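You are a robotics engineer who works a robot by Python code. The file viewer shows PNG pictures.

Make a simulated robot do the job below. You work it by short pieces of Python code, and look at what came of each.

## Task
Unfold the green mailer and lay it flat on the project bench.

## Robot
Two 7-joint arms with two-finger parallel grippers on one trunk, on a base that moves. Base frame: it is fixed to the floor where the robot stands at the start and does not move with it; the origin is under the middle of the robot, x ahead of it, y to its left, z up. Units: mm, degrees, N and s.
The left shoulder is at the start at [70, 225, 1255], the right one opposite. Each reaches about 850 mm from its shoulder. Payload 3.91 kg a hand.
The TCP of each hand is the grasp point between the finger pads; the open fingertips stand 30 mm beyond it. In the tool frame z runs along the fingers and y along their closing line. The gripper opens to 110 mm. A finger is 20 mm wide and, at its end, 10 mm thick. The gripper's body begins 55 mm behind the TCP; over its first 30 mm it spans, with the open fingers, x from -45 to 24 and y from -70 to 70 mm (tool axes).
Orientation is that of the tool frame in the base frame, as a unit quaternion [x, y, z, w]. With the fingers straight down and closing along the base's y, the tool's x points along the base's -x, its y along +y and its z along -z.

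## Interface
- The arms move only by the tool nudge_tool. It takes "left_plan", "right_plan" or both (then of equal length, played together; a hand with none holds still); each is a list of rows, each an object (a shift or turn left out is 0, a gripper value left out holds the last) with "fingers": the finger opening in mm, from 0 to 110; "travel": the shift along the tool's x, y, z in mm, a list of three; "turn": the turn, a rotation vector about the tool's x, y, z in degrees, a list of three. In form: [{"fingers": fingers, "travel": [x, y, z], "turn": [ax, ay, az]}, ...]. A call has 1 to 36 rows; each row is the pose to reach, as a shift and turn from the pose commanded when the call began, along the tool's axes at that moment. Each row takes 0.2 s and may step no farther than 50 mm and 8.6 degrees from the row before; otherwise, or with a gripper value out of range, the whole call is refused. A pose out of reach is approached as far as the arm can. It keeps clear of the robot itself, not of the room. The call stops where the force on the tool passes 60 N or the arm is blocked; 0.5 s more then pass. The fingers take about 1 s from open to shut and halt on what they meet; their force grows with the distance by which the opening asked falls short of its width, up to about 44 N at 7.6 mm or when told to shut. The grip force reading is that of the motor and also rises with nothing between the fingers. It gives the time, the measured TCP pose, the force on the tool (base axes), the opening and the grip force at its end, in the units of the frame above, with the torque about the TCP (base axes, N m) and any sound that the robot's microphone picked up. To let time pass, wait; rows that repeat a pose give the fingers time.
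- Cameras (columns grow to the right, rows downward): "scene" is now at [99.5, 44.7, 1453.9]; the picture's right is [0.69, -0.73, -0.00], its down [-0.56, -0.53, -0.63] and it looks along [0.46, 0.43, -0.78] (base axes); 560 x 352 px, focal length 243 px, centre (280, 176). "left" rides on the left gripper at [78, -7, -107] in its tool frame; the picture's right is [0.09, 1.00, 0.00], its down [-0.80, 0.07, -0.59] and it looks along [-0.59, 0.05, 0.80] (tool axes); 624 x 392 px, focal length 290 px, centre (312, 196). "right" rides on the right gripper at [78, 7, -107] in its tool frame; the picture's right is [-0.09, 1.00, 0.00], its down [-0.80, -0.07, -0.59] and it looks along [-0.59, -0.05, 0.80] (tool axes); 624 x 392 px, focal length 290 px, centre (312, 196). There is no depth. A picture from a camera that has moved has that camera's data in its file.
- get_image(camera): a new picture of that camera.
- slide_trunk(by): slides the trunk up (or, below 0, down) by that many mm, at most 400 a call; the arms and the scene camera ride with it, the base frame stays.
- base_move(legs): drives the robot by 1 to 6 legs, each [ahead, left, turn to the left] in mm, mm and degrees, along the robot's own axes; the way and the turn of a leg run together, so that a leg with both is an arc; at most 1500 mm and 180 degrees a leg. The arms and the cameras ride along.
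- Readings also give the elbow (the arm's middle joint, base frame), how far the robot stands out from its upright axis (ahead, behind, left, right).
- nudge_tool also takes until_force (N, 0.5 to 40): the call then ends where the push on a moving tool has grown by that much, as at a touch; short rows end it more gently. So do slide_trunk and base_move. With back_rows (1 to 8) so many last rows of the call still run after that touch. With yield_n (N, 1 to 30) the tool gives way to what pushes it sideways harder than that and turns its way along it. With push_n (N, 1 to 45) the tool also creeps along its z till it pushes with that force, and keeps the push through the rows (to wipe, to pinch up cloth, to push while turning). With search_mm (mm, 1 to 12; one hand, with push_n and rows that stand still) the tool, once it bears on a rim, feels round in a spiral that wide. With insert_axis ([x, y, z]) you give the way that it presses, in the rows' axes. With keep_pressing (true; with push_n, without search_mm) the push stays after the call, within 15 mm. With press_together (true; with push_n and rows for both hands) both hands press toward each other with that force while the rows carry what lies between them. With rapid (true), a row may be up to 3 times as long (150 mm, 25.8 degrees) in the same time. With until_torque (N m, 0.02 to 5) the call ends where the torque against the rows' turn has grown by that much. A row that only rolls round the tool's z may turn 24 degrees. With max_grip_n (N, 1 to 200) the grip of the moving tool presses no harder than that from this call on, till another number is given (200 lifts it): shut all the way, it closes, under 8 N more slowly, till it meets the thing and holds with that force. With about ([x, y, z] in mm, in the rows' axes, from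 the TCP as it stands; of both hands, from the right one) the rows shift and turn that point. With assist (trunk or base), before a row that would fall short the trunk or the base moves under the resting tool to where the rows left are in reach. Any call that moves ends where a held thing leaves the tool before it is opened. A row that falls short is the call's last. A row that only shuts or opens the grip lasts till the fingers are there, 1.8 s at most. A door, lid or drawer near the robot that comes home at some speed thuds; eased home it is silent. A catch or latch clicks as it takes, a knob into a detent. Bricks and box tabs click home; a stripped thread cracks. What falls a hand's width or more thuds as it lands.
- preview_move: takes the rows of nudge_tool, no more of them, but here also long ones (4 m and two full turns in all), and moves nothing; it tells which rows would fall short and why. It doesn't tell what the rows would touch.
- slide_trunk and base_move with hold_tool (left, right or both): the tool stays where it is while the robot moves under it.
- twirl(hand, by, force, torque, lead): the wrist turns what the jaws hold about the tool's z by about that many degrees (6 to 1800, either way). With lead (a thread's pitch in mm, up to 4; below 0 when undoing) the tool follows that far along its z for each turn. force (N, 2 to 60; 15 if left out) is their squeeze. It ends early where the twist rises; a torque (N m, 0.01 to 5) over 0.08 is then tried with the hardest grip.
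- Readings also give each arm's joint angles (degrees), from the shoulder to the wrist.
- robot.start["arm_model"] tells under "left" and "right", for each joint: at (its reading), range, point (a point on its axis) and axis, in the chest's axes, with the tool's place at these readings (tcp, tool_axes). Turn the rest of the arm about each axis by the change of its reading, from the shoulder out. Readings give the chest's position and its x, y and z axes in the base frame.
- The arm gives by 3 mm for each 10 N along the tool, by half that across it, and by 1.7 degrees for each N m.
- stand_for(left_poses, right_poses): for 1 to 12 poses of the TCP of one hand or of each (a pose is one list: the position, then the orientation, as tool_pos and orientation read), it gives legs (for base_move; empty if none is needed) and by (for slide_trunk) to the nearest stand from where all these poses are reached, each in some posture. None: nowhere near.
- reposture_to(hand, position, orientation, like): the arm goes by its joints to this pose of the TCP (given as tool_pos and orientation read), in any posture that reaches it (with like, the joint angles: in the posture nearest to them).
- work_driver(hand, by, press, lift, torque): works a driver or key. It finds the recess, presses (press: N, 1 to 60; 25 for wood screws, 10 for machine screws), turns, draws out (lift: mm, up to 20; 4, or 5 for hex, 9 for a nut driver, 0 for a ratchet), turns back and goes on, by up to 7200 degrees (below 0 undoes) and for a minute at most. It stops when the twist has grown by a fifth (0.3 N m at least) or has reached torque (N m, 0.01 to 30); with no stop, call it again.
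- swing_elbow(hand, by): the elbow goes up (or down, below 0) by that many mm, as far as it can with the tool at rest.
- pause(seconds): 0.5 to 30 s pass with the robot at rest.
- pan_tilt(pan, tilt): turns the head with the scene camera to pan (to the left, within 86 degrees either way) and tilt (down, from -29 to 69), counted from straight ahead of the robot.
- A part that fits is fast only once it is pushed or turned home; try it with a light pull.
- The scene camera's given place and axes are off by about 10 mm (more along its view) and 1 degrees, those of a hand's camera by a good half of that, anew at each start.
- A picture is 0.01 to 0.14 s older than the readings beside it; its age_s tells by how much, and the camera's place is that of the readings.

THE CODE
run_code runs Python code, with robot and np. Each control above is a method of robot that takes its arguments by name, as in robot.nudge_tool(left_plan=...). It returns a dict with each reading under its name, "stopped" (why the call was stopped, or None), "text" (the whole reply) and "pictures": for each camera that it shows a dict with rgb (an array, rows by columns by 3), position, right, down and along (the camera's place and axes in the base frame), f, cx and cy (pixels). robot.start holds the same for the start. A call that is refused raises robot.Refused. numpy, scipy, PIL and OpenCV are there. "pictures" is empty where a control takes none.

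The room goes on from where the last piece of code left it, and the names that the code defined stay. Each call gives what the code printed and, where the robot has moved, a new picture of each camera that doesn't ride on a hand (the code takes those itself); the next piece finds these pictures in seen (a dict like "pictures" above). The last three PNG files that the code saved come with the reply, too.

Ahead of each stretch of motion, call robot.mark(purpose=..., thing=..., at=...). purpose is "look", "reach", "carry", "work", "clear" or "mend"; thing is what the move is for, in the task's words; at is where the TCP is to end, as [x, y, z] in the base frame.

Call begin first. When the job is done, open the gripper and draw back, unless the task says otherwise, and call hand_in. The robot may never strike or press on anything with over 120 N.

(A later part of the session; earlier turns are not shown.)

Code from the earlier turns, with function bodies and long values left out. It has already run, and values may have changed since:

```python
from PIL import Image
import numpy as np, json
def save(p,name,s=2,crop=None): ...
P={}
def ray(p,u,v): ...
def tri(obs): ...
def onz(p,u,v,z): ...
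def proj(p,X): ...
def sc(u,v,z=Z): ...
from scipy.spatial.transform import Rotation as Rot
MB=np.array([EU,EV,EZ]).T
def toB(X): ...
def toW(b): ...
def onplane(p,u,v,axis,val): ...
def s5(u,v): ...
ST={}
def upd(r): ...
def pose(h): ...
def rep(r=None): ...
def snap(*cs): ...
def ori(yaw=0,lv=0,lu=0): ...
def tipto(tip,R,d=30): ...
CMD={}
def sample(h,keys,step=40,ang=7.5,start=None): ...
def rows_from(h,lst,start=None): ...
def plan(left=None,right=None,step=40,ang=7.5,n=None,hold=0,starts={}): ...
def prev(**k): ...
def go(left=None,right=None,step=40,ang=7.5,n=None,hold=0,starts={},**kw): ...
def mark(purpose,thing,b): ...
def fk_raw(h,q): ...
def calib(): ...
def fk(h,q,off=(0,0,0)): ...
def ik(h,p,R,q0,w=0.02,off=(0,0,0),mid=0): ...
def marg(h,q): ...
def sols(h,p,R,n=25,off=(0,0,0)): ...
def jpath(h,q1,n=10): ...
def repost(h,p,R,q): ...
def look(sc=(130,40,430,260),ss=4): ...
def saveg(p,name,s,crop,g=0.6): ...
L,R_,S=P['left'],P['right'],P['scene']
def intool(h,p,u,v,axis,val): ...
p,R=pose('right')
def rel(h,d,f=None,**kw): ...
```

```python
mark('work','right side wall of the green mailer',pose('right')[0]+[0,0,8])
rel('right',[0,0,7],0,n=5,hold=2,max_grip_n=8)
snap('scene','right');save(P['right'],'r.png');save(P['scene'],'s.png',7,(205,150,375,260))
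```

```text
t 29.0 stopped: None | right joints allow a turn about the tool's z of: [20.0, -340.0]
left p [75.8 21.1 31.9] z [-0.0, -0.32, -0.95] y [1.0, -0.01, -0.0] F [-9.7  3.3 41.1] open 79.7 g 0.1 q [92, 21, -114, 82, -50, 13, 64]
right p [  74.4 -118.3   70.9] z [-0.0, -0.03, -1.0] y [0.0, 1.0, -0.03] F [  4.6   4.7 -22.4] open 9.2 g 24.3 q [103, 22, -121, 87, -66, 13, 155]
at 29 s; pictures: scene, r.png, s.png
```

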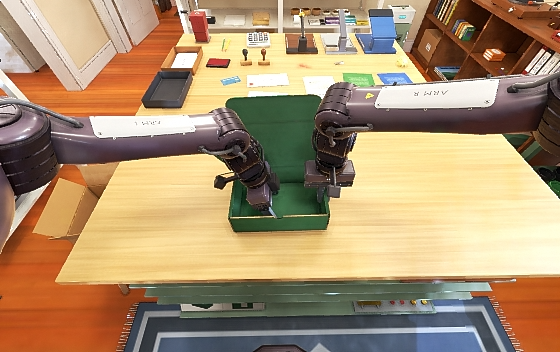

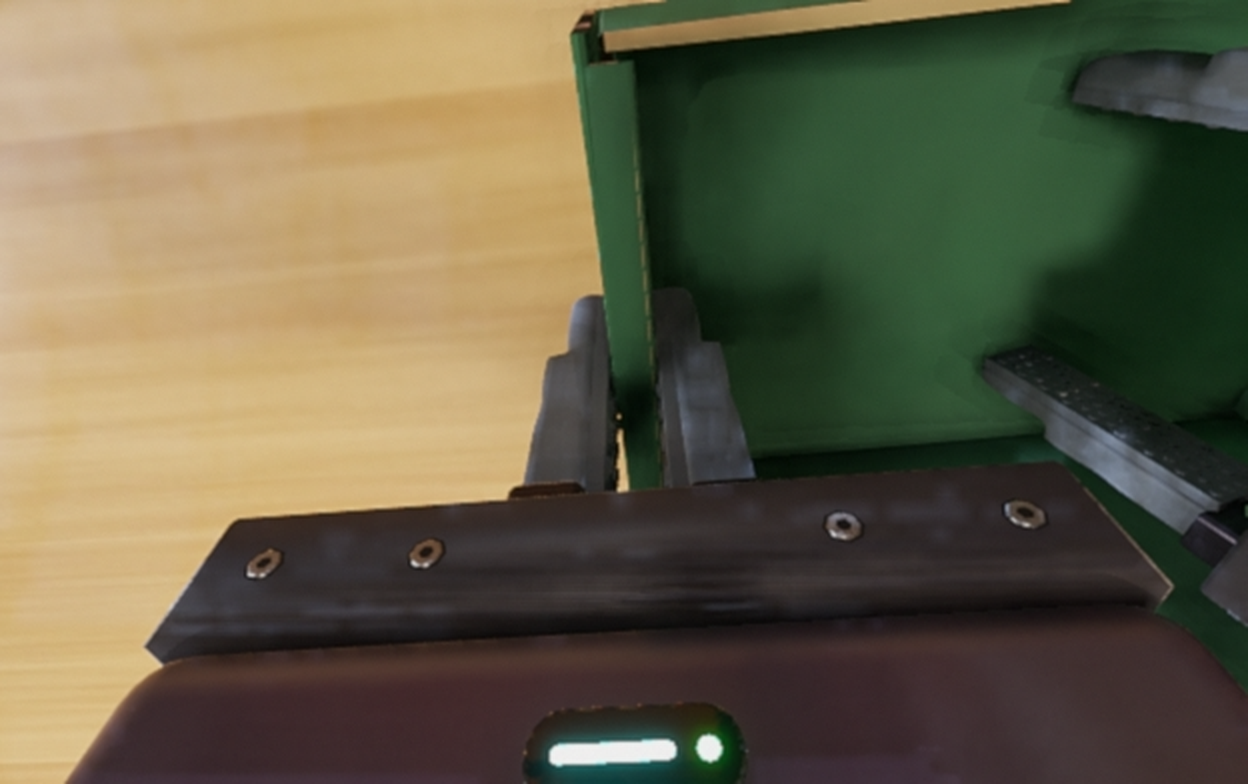

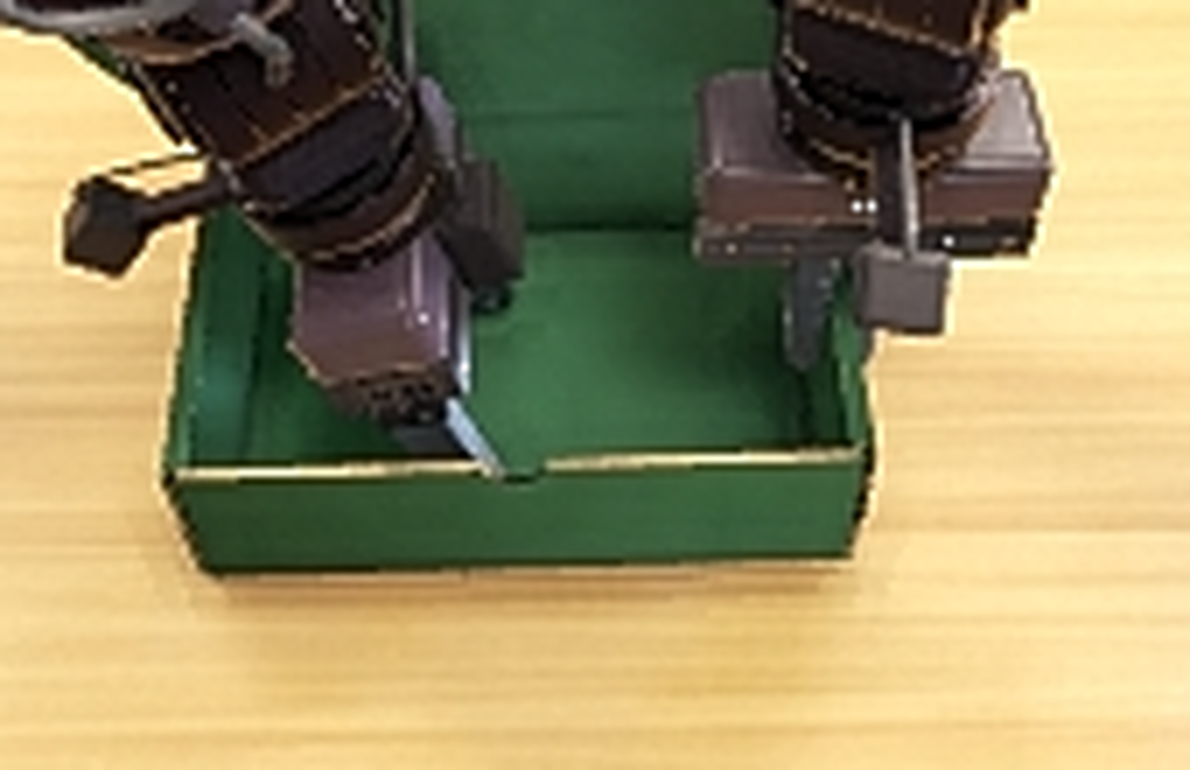

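```python
CMD['rightf']=8.0
rel('right',[0,0,0],8.0,n=1,hold=3)
snap('scene','right');save(P['right'],'r.png');save(P['scene'],'s.png',7,(205,150,375,260))
```

```text
t 30.9 stopped: None | right joints allow a turn about the tool's z of: [20.0, -340.0]
left p [75.4 19.5 27.2] z [-0.0, -0.32, -0.95] y [1.0, -0.01, 0.0] F [-5.7  2.4 32.8] open 79.7 g 0.1 q [91, 20, -114, 82, -50, 13, 64]
right p [  74.3 -120.3   62.4] z [0.0, -0.02, -1.0] y [-0.0, 1.0, -0.02] F [  2.3  -2.5 -13.3] open 9.1 g 23.4 q [102, 22, -121, 86, -65, 12, 154]
at 31 s; pictures: scene, r.png, s.png
```

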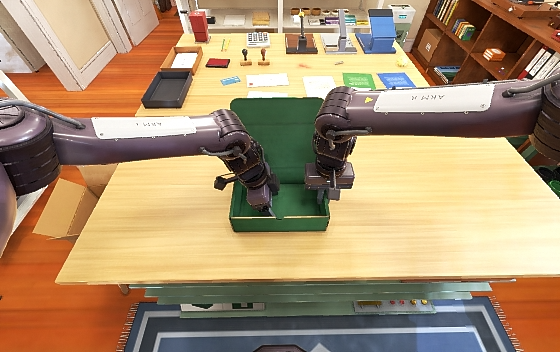

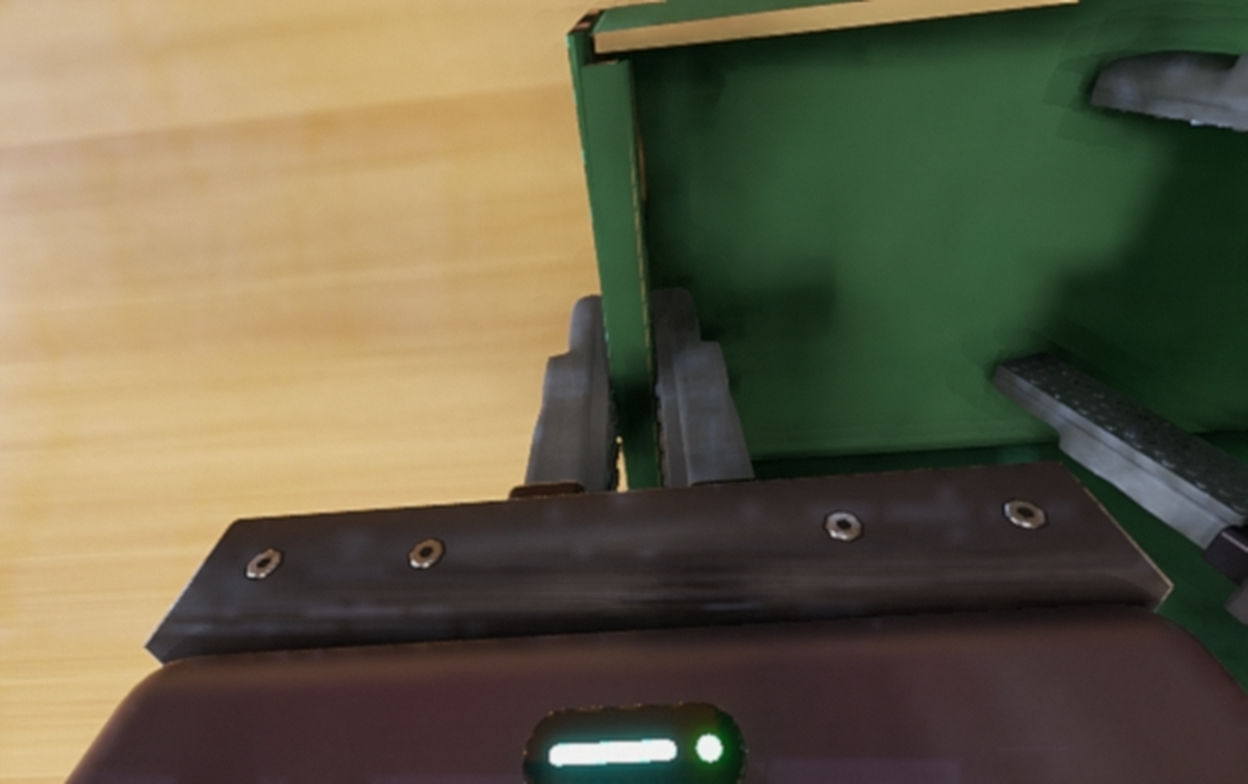

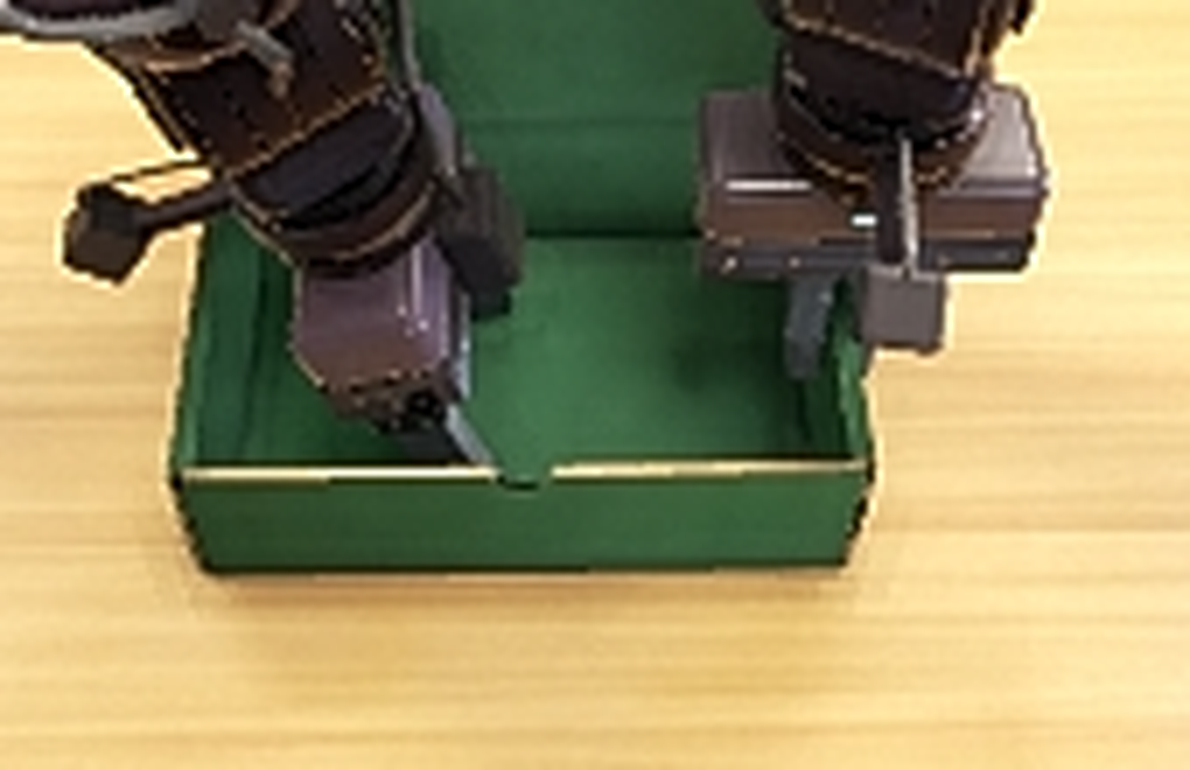

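```python
snap('right','left')
im0=Image.open('r0.png').crop((540,0,720,300)).resize((540,900),Image.LANCZOS)
im1=Image.fromarray(P['right']['rgb']).crop((270,0,360,150)).resize((540,900),Image.LANCZOS)
im=Image.new('RGB',(1080,900));im.paste(im0,(0,0));im.paste(im1,(540,0))
Image.fromarray((255*(np.array(im)/255.)**0.6).astype(np.uint8)).save('c.png')
saveg(P['left'],'l.png',4,(170,150,460,290),0.5)
print(ST['text'])
```

```text
clock: 30.9
left_tool_pos: [565.7, 276.2, 894.2]
left_orientation: [0.594, 0.789, -0.096, 0.128]
left_force: [-6.2, 0.7, 32.8]
left_mean force: [-5.92, 0.68, 33.45]
left_moment: [-0.02, 0.26, -0.14]
left_opening: 79.7
left_grasp_force: 0.1
left_joint angles: [91.1, 20.4, -114.1, 81.5, -50.0, 13.0, 63.7]
left_elbow: [322.8, 512.0, 1253.7]
right_tool_pos: [604.6, 142.0, 929.4]
right_orientation: [-0.145, 0.989, -0.012, 0.002]
right_force: [2.9, -1.7, -13.3]
right_mean force: [2.08, -0.77, -12.98]
right_moment: [0.07, 0.01, 0.03]
right_opening: 9.1
right_grasp_force: 23.4
right_joint angles: [101.9, 21.6, -121.0, 86.2, -65.3, 11.9, 154.4]
right_elbow: [498.2, -96.0, 1304.6]
right joints allow a turn about the tool's z of: [20.0, -340.0]
trunk travel left (down, up): [-751.0, 189.0]
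robot x, y, heading: [72.5, 106.2, 16.5]
stands out: [580.0, 265.0, 390.0, 399.0]
chest position: [73.8, 109.1, 1261.4]
chest axes: [[0.9576, 0.288, -0.0023], [-0.288, 0.9576, 0.0005], [0.0024, 0.0002, 1.0]]
head pan, tilt: [0.0, 50.0]
at 31 s; pictures: c.png, l.png
```

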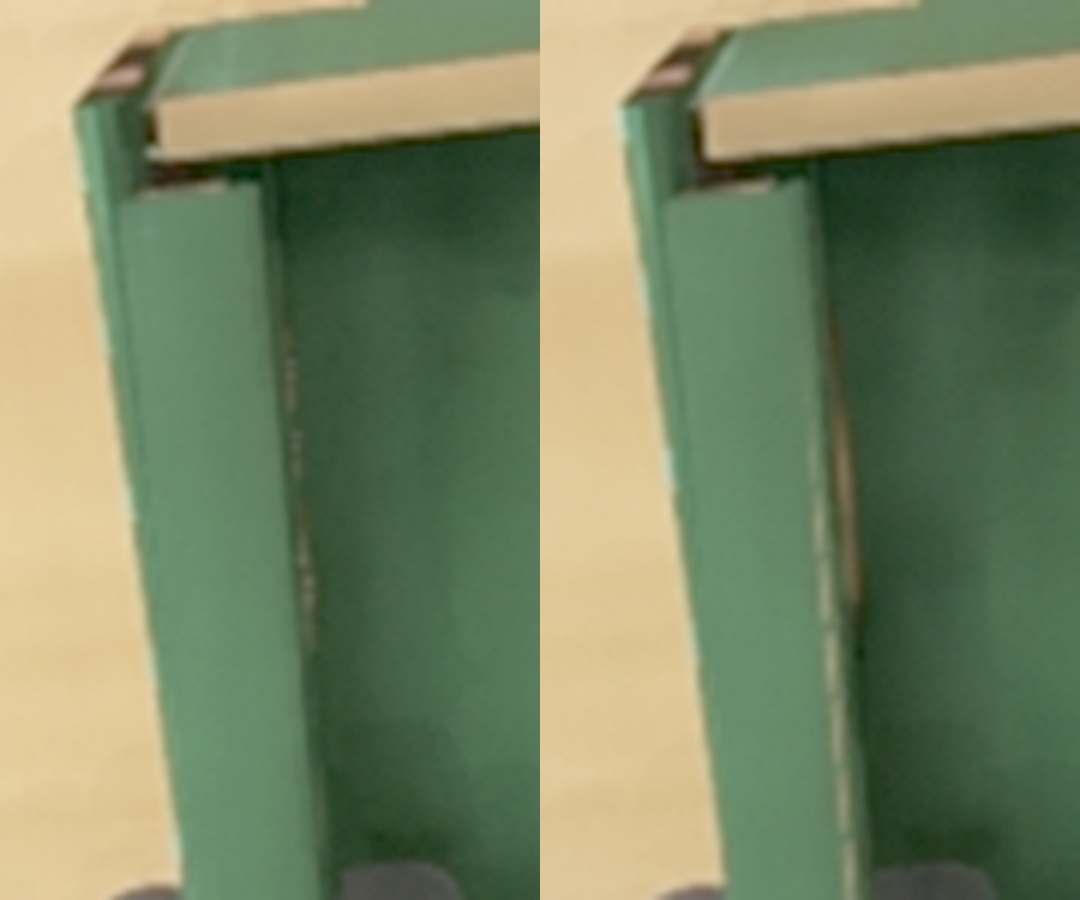

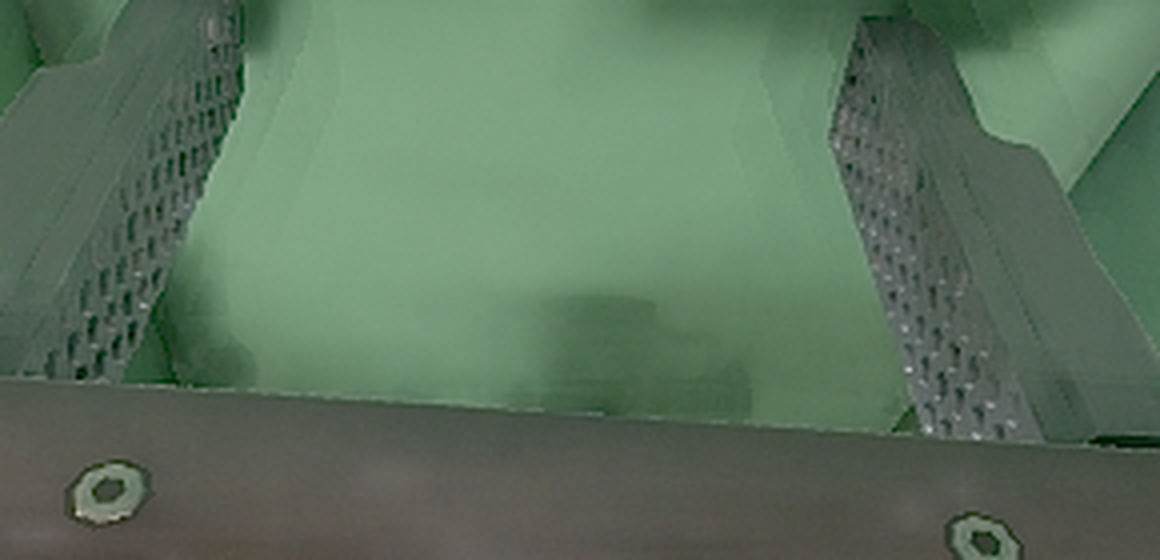

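```python
mark('work','inner right wall of the green mailer',[74,-131,56])
rel('right',[0,-5,-8],32,n=3,hold=2,max_grip_n=200)
snap('right');save(P['right'],'r0.png')
rel('right',[0,-16,0],32,step=1.5,until_force=9)
snap('scene','right');save(P['right'],'r.png');save(P['scene'],'s.png',7,(205,150,375,260))
```

```text
t 31.9 stopped: stopped in row 3 (left hand): the force on the tool passed its limit at 103 N (the readings are from after the stop); the commanded pose is now the measured one | right joints allow a turn about the tool's z of: [20.0, -340.0] stops so far: 1, the hardest at 103 N stopped in row 3 (left hand): the force on the tool passed its limit at 103 N (the readings are from after the stop); the commanded pose is now the measured one
left p [77.5 21.9 27.6] z [-0.0, -0.31, -0.95] y [1.0, -0.01, 0.0] F [0.4 0.7 3.4] open 79.7 g 0.0 q [91, 21, -114, 82, -50, 12, 64]
right p [  75.6 -119.9   70.6] z [0.0, -0.01, -1.0] y [-0.0, 1.0, -0.01] F [-1.4 -0.4 -0.3] open 32.1 g 0.1 q [103, 22, -120, 87, -66, 12, 154]
t 34.6 stopped: None | right joints allow a turn about the tool's z of: [20.0, -340.0] stops so far: 1, the hardest at 103 N
left p [76.3 22.7 27.2] z [-0.0, -0.32, -0.95] y [1.0, -0.01, 0.0] F [ 0.1 -0.7  2.4] open 79.8 g 0.1 q [91, 21, -114, 82, -50, 12, 64]
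right p [  73.9 -134.2   70.4] z [0.0, -0.01, -1.0] y [-0.0, 1.0, -0.01] F [-0.4  2.4 -0.4] open 32.4 g 1.4 q [103, 25, -120, 89, -66, 12, 153]
at 35 s; hardest force stop 103 N; pictures: scene, r0.png, r.png, s.png
```

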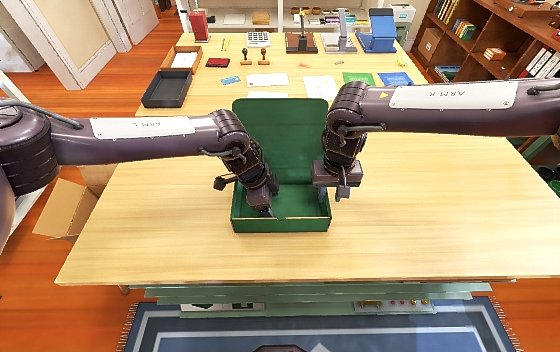

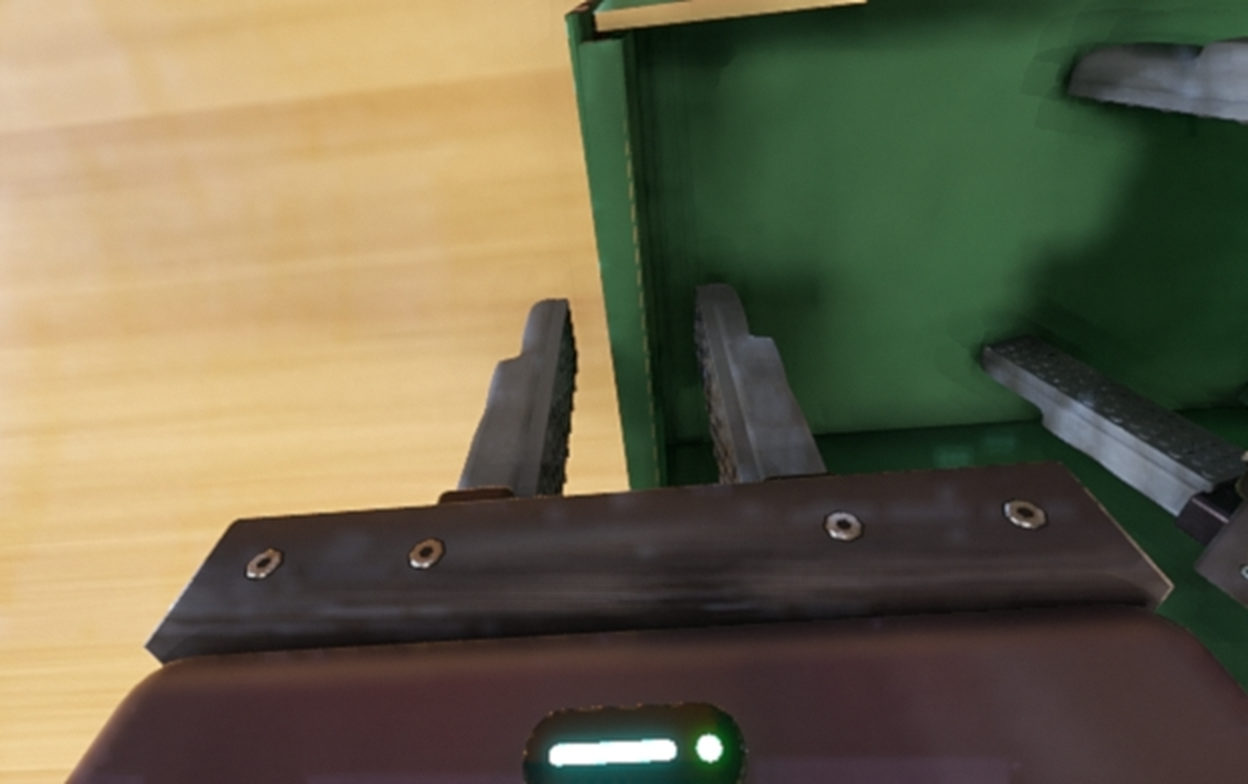

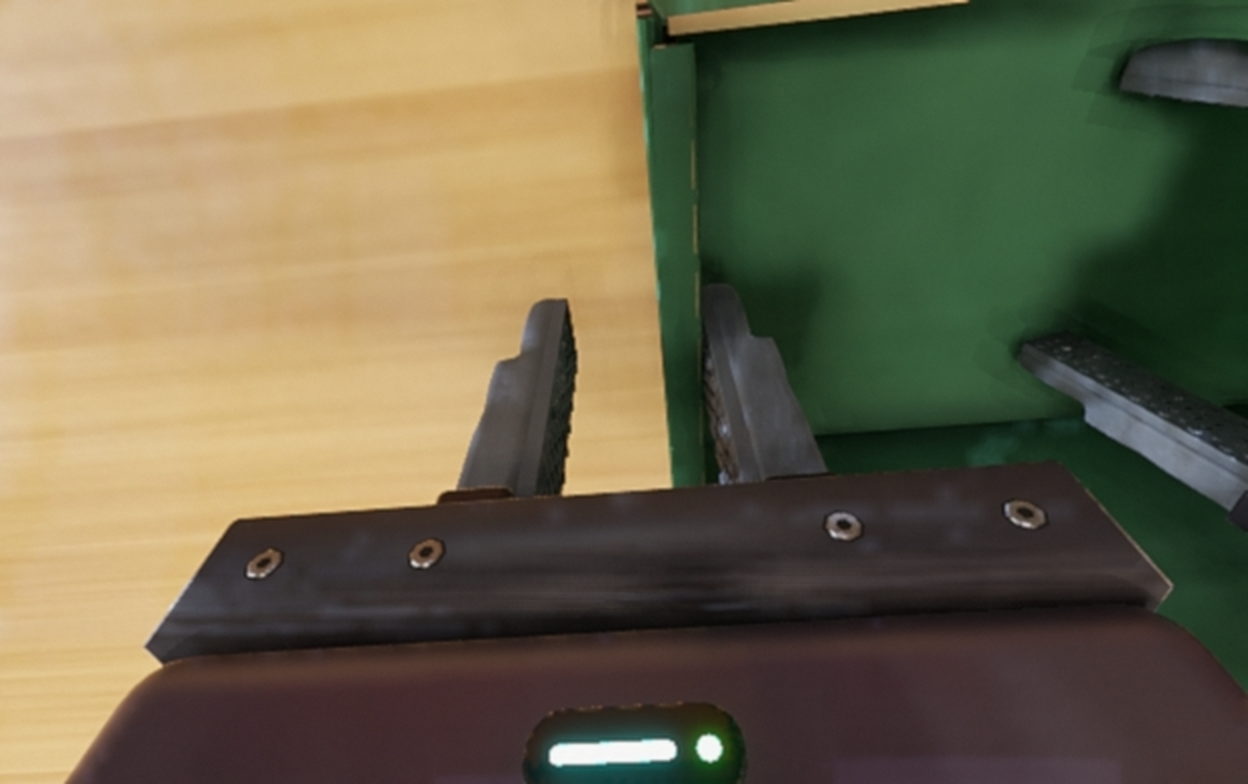

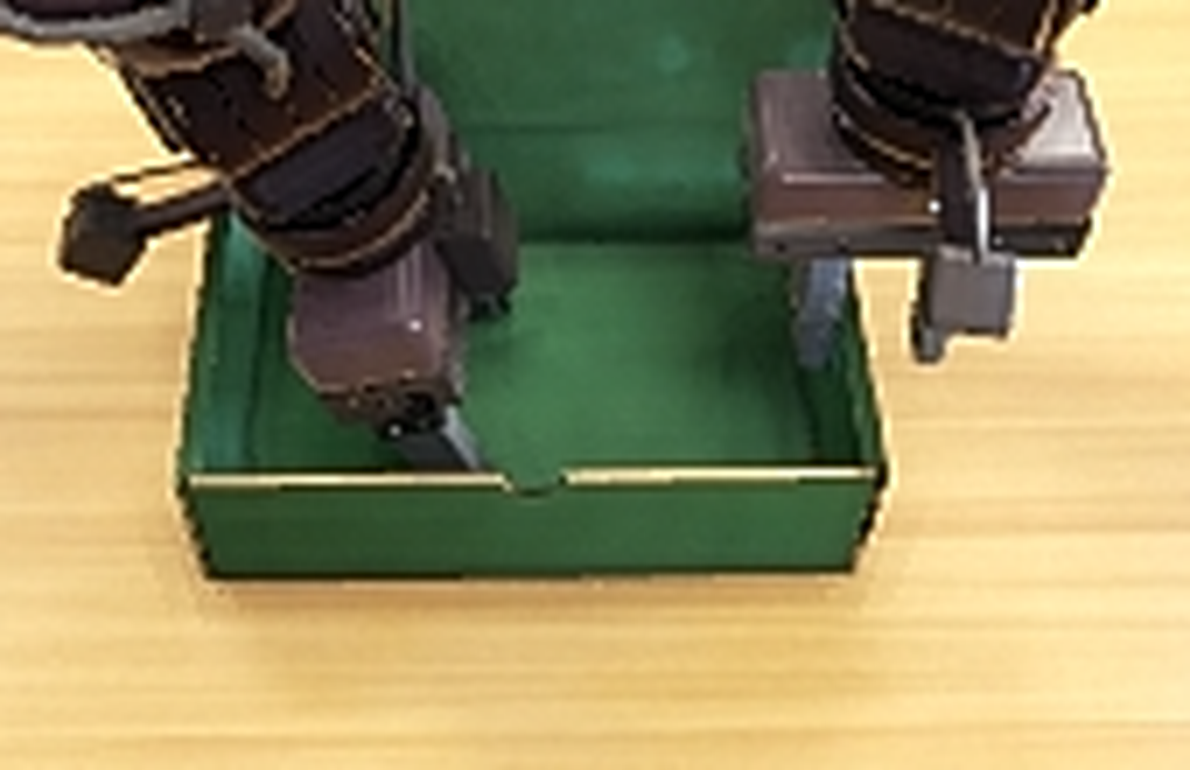

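```python
mark('work','hold the green mailer down',pose('left')[0])
rel('left',[0,0,-11],n=5,hold=1)
mark('work','inner right wall of the green mailer',pose('right')[0]+[0,-5,0])
rel('right',[0,-9,0],32,step=1.0,until_force=8)
snap('scene','right');save(P['right'],'r.png');save(P['scene'],'s.png',7,(205,150,375,260))
```

```text
t 35.8 stopped: None | left joints allow a turn about the tool's z of: [260.0, -130.0] stops so far: 1, the hardest at 103 N
left p [76.3 22.8 26.8] z [-0.0, -0.32, -0.95] y [1.0, -0.01, -0.0] F [-4.1  1.1 24.8] open 79.8 g 0.1 q [91, 20, -114, 81, -50, 13, 63]
right p [  74.  -134.1   72. ] z [0.01, -0.01, -1.0] y [-0.0, 1.0, -0.01] F [1.  2.9 0.3] open 32.4 g 1.2 q [103, 25, -120, 88, -66, 12, 153]
t 38.0 stopped: stopped in row 9 (right hand): the force on the tool changed by as much as was asked; the commanded pose now lies on the row's line, as far along as the tool got | right joints allow a turn about the tool's z of: [20.0, -340.0] stops so far: 1, the hardest at 103 N stopped in row 9 (right hand): the force on the tool changed by as much as was asked; the commanded pose now lies on the row's line, as far along as the tool got
left p [78.7 18.4 27.5] z [-0.0, -0.33, -0.95] y [1.0, -0.01, 0.0] F [ 0.6 -0.3  1.1] open 79.8 g 0.2 q [91, 21, -113, 82, -50, 13, 63]
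right p [  75.1 -137.2   72.5] z [0.01, -0.0, -1.0] y [-0.01, 1.0, -0.0] F [ 0.6  0.7 -0.4] open 32.0 g 0.0 q [103, 26, -120, 89, -66, 12, 152]
at 38 s; pictures: scene, r.png, s.png
```

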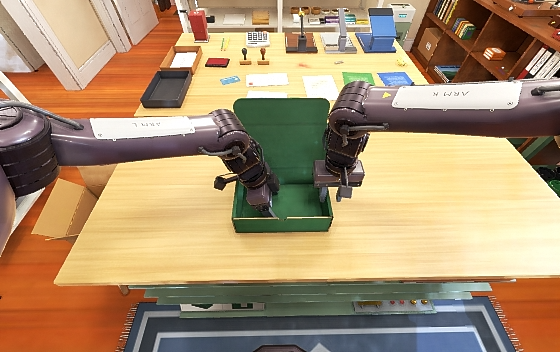

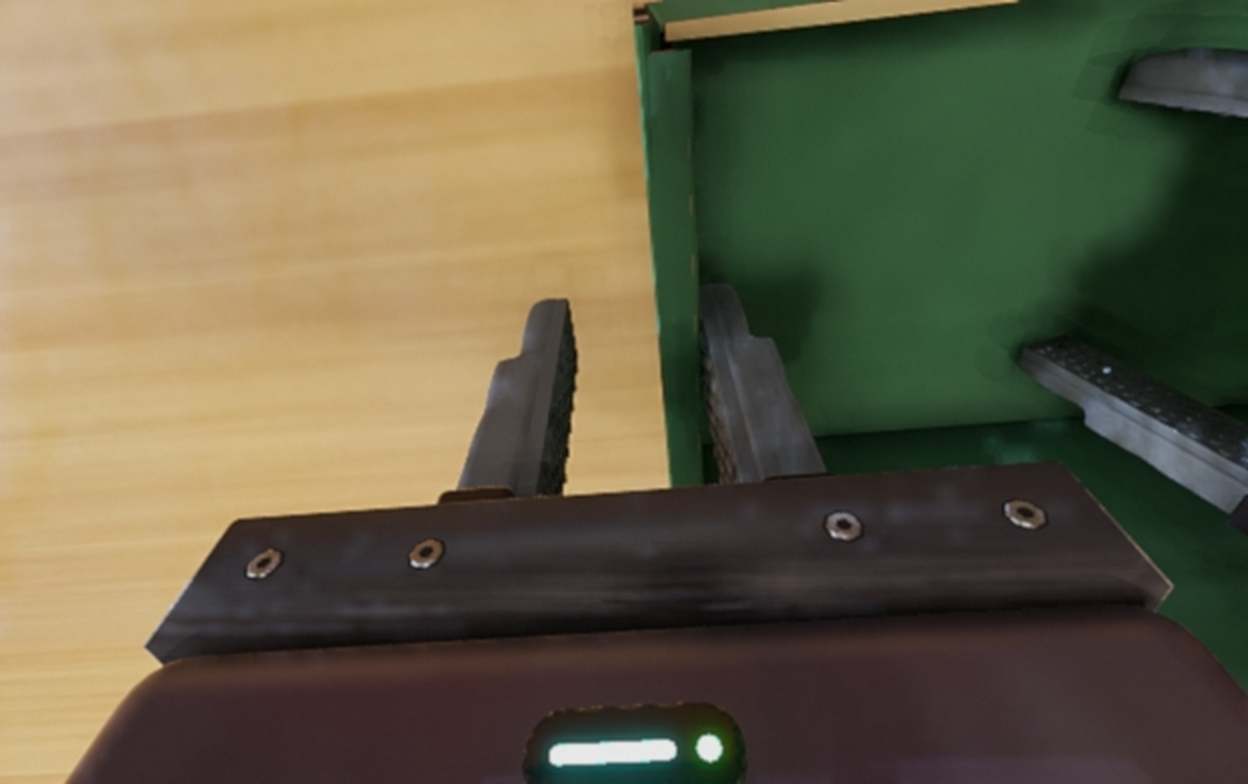

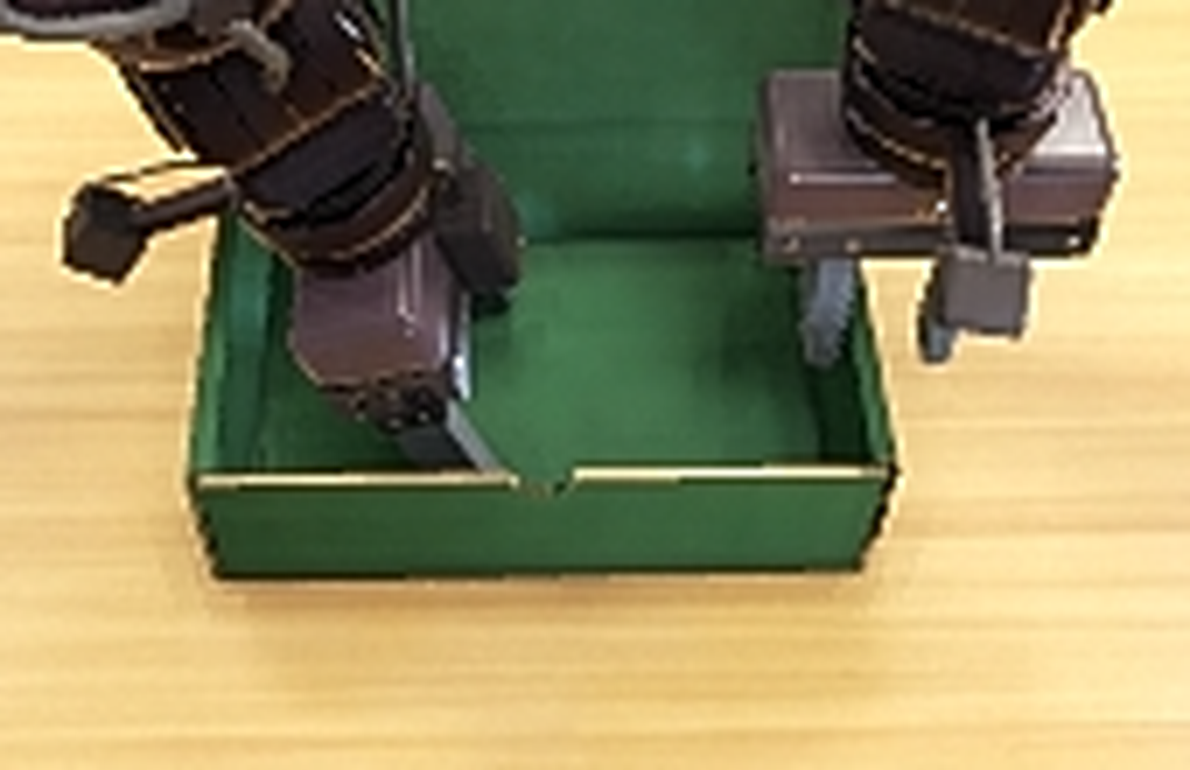

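```python
mark('work','hold the green mailer down',pose('left')[0])
rel('left',[0,0,-12],n=5,hold=1)
mark('work','inner right wall of the green mailer',pose('right')[0]+[0,-8,0])
rel('right',[0,-9,0],32,n=4,hold=2)
snap('right');save(P['right'],'r0.png')
```

```text
t 39.3 stopped: None | left joints allow a turn about the tool's z of: [260.0, -130.0] stops so far: 1, the hardest at 103 N
left p [77.8 20.  27.7] z [-0.0, -0.33, -0.94] y [1.0, -0.01, 0.0] F [-1.5  2.5 26.3] open 79.7 g 0.1 q [90, 21, -113, 81, -50, 13, 63]
right p [  73.4 -136.1   72.4] z [0.01, -0.01, -1.0] y [0.0, 1.0, -0.01] F [-0.3  0.7 -1.3] open 32.0 g 0.1 q [103, 25, -120, 88, -66, 12, 153]
t 40.6 stopped: None | right joints allow a turn about the tool's z of: [20.0, -330.0] stops so far: 1, the hardest at 103 N
left p [77.9 19.8 27.7] z [-0.0, -0.33, -0.94] y [1.0, -0.01, 0.0] F [-2.6  0.3 26.3] open 79.7 g 0.0 q [90, 20, -113, 81, -50, 13, 63]
right p [  75.1 -140.4   71.1] z [0.01, -0.0, -1.0] y [-0.01, 1.0, -0.0] F [ 0.6 10.3 -2.5] open 33.2 g 5.2 q [103, 26, -120, 89, -66, 12, 152]
at 41 s; pictures: scene, r0.png
```

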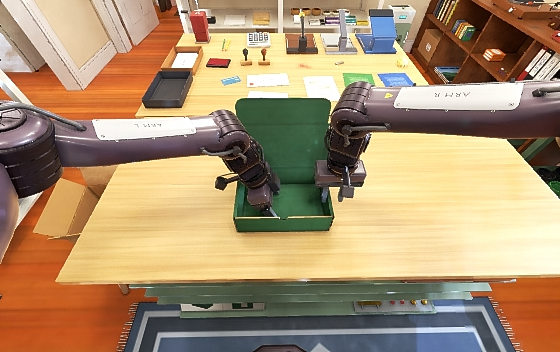

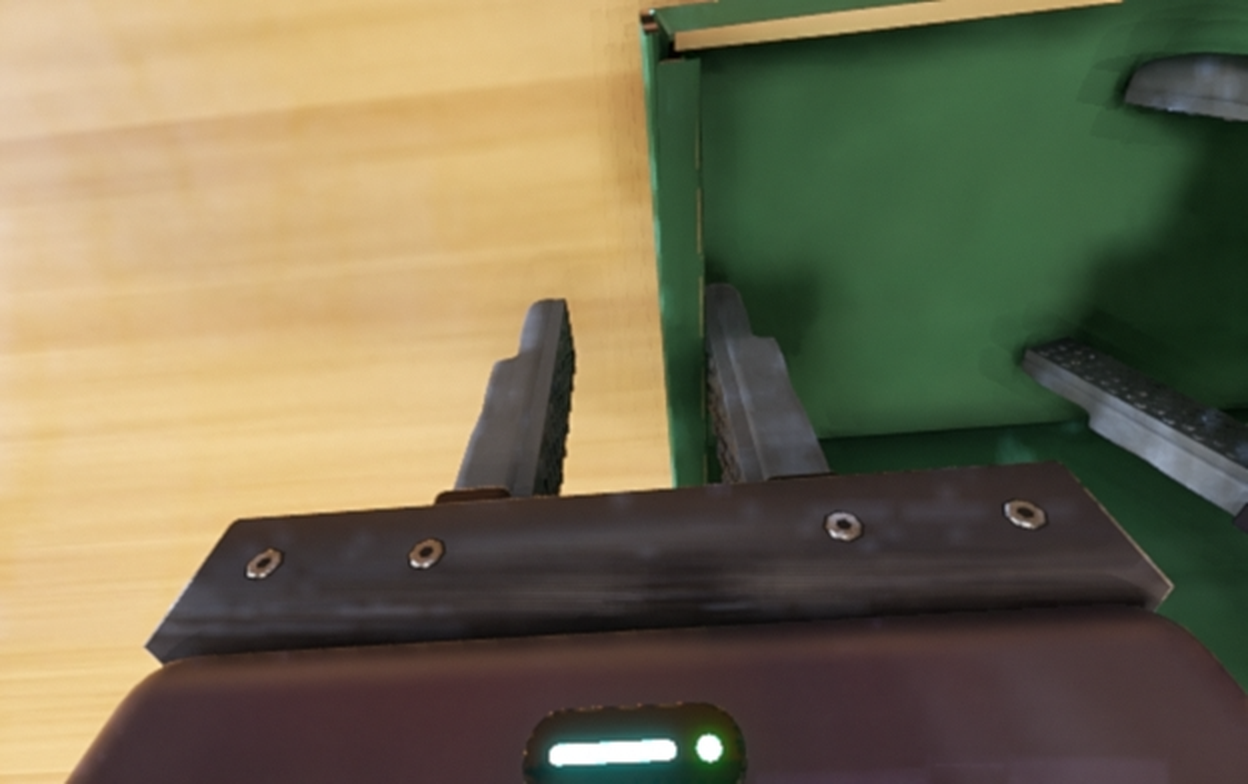

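```python
mark('work','inner right wall of the green mailer',pose('right')[0]+[0,0,10])
rel('right',[0,0,10],32,n=5,hold=2)
snap('scene','right');save(P['right'],'r.png');save(P['scene'],'s.png',7,(205,150,375,260))
```

```text
t 42.1 stopped: None | right joints allow a turn about the tool's z of: [20.0, -330.0] stops so far: 1, the hardest at 103 N
left p [78.3 16.9 27.5] z [-0.0, -0.34, -0.94] y [1.0, -0.01, 0.0] F [-2.3 -1.3 25.5] open 79.7 g 0.1 q [90, 21, -113, 81, -50, 13, 63]
right p [  73.  -141.8   78.7] z [0.01, -0.01, -1.0] y [-0.0, 1.0, -0.01] F [ 1.6  8.4 -4.3] open 33.2 g 4.3 q [104, 27, -120, 89, -67, 12, 152]
at 42 s; pictures: scene, r.png, s.png
```

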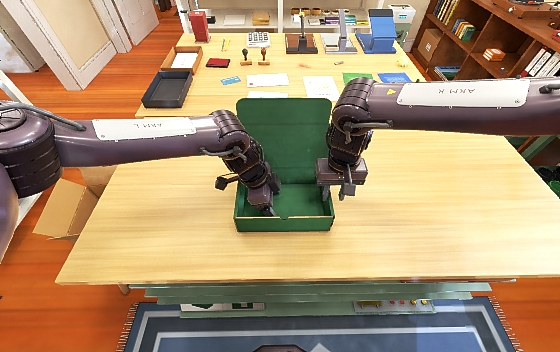

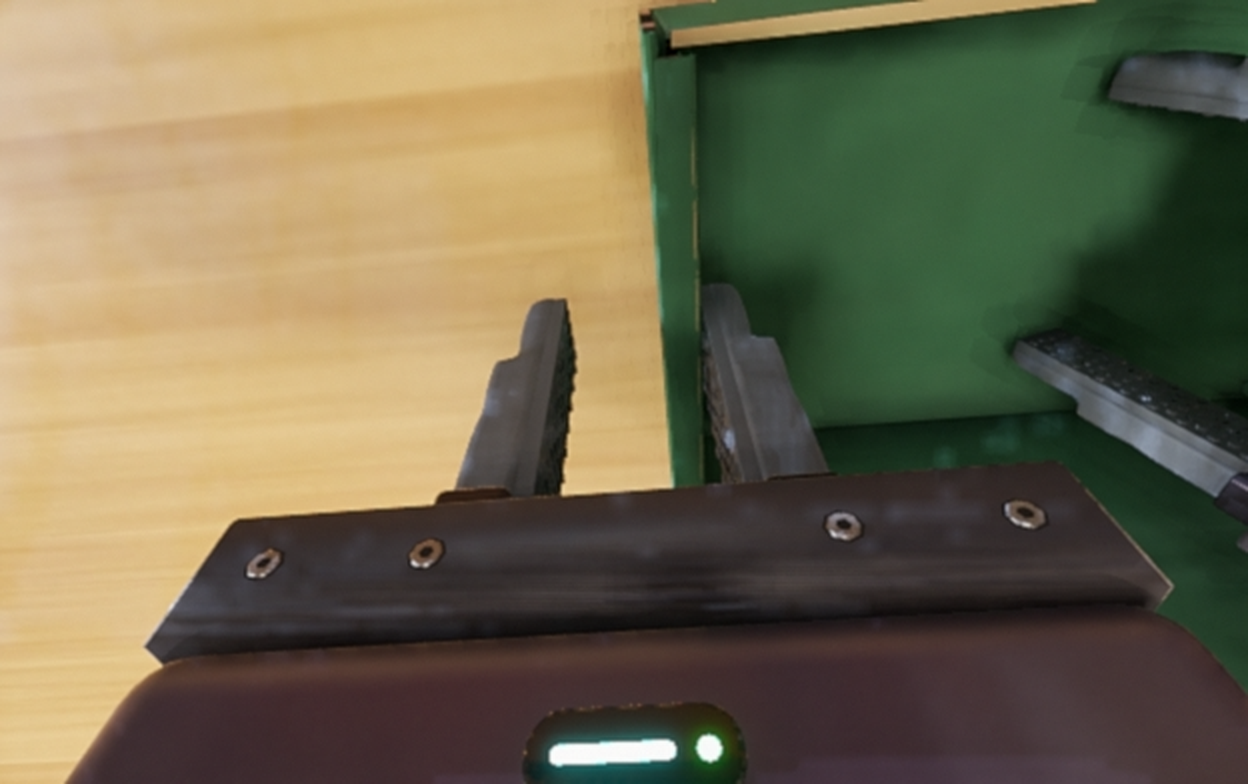

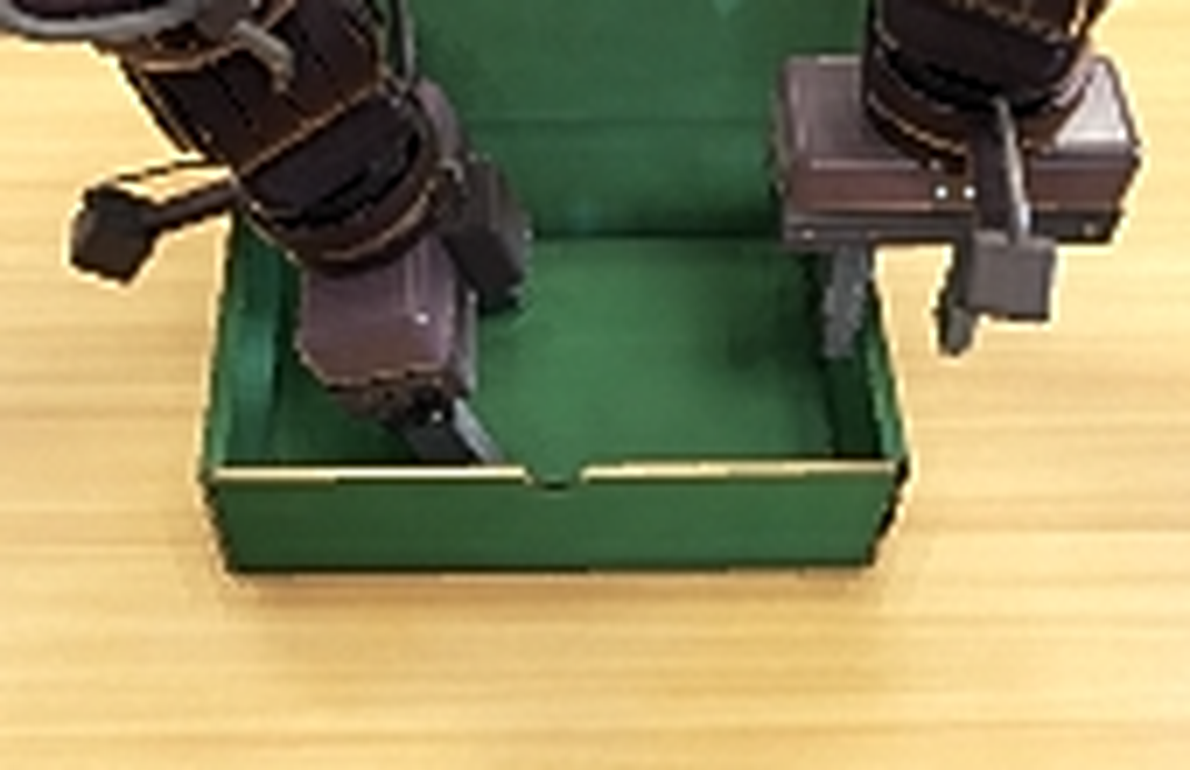

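```python
def avg(c,n=6):
    ps=[robot.get_image(camera=c)['pictures'][c] for i in range(n)];p=dict(ps[-1]);p['rgb']=np.mean([q['rgb'] for q in ps],0).astype(np.uint8);return p
P['right']=avg('right');P['scene']=avg('scene')
im0=Image.open('r0.png').crop((610,0,770,480)).resize((400,1200),Image.LANCZOS)
im1=Image.fromarray(P['right']['rgb']).crop((305,0,385,240)).resize((400,1200),Image.LANCZOS)
im=Image.new('RGB',(800,1200));im.paste(im0,(0,0));im.paste(im1,(400,0))
Image.fromarray((255*(np.array(im)/255.)**0.6).astype(np.uint8)).save('c.png')
saveg(P['scene'],'s.png',16,(300,175,360,240))
```

```text
at 42 s; pictures: c.png, s.png
```

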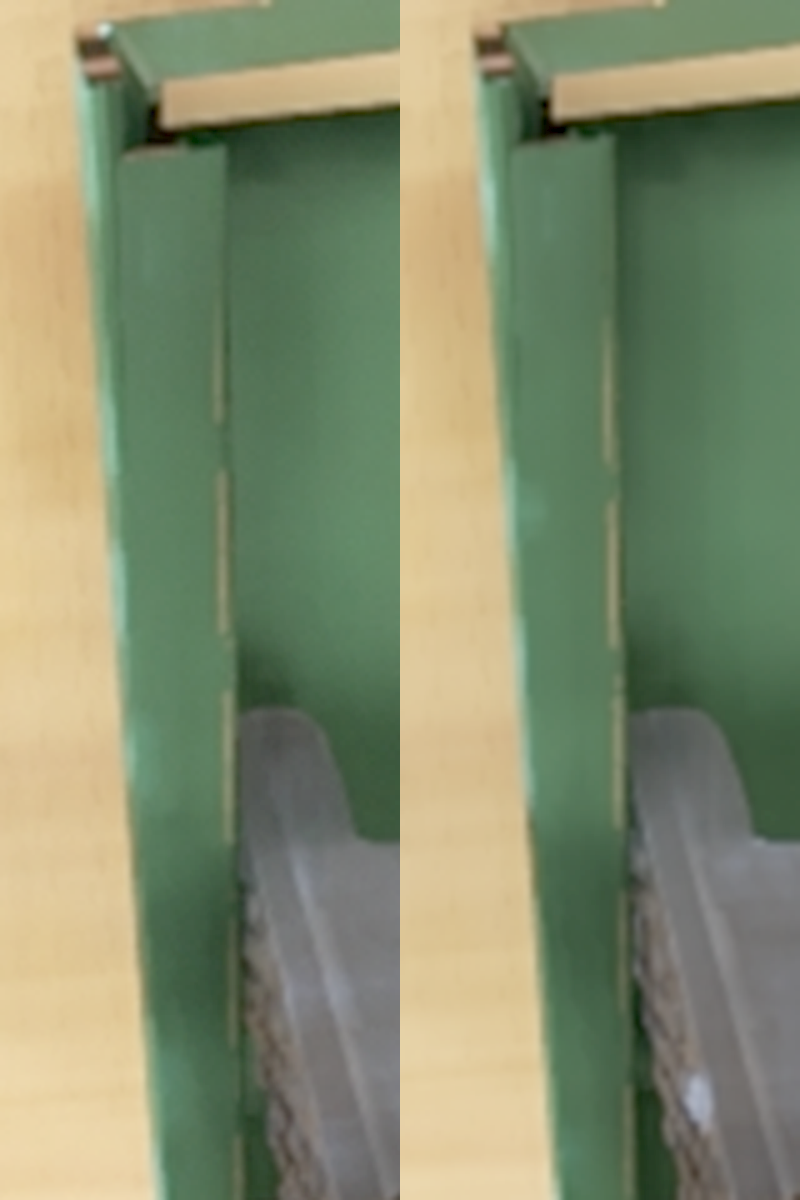

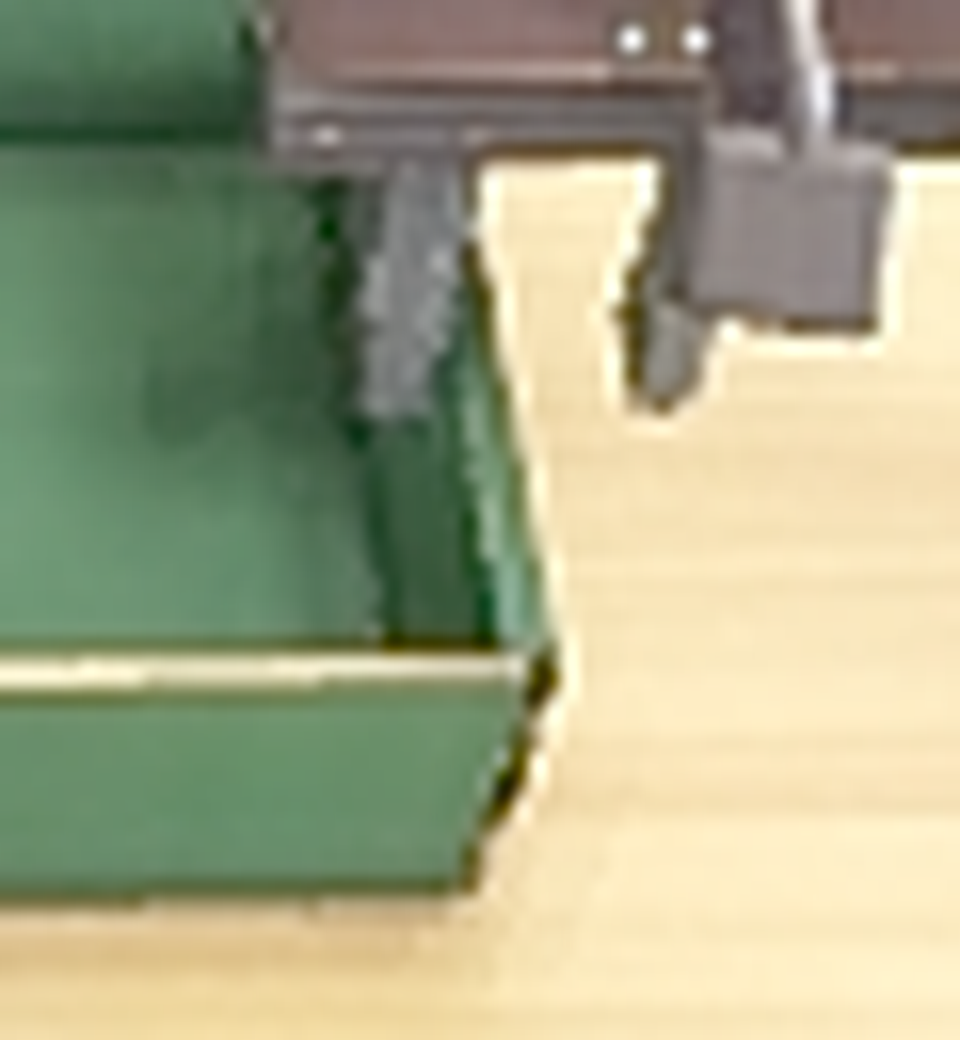

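```python
mark('reach','top edge of the right side wall',[77,-129,92])
p,R=pose('right')
go(right=[(p+[0,9,1],R,32),(p+[2,17,10],R,20)],n=4,hold=1)
snap('right');save(P['right'],'r.png')
R_=P['right']
```

```text
t 44.1 stopped: None | right joints allow a turn about the tool's z of: [20.0, -340.0] stops so far: 1, the hardest at 103 N
left p [78.3 16.8 27.5] z [-0.0, -0.34, -0.94] y [1.0, -0.01, 0.0] F [-0.4 -0.5 24.7] open 79.7 g 0.2 q [90, 20, -113, 81, -50, 13, 63]
right p [  78.4 -127.8   89.8] z [0.01, -0.01, -1.0] y [-0.0, 1.0, -0.01] F [ 1.3 -0.4  0.3] open 20.3 g 0.0 q [104, 24, -119, 87, -68, 13, 152]
at 44 s; pictures: scene, r.png
```

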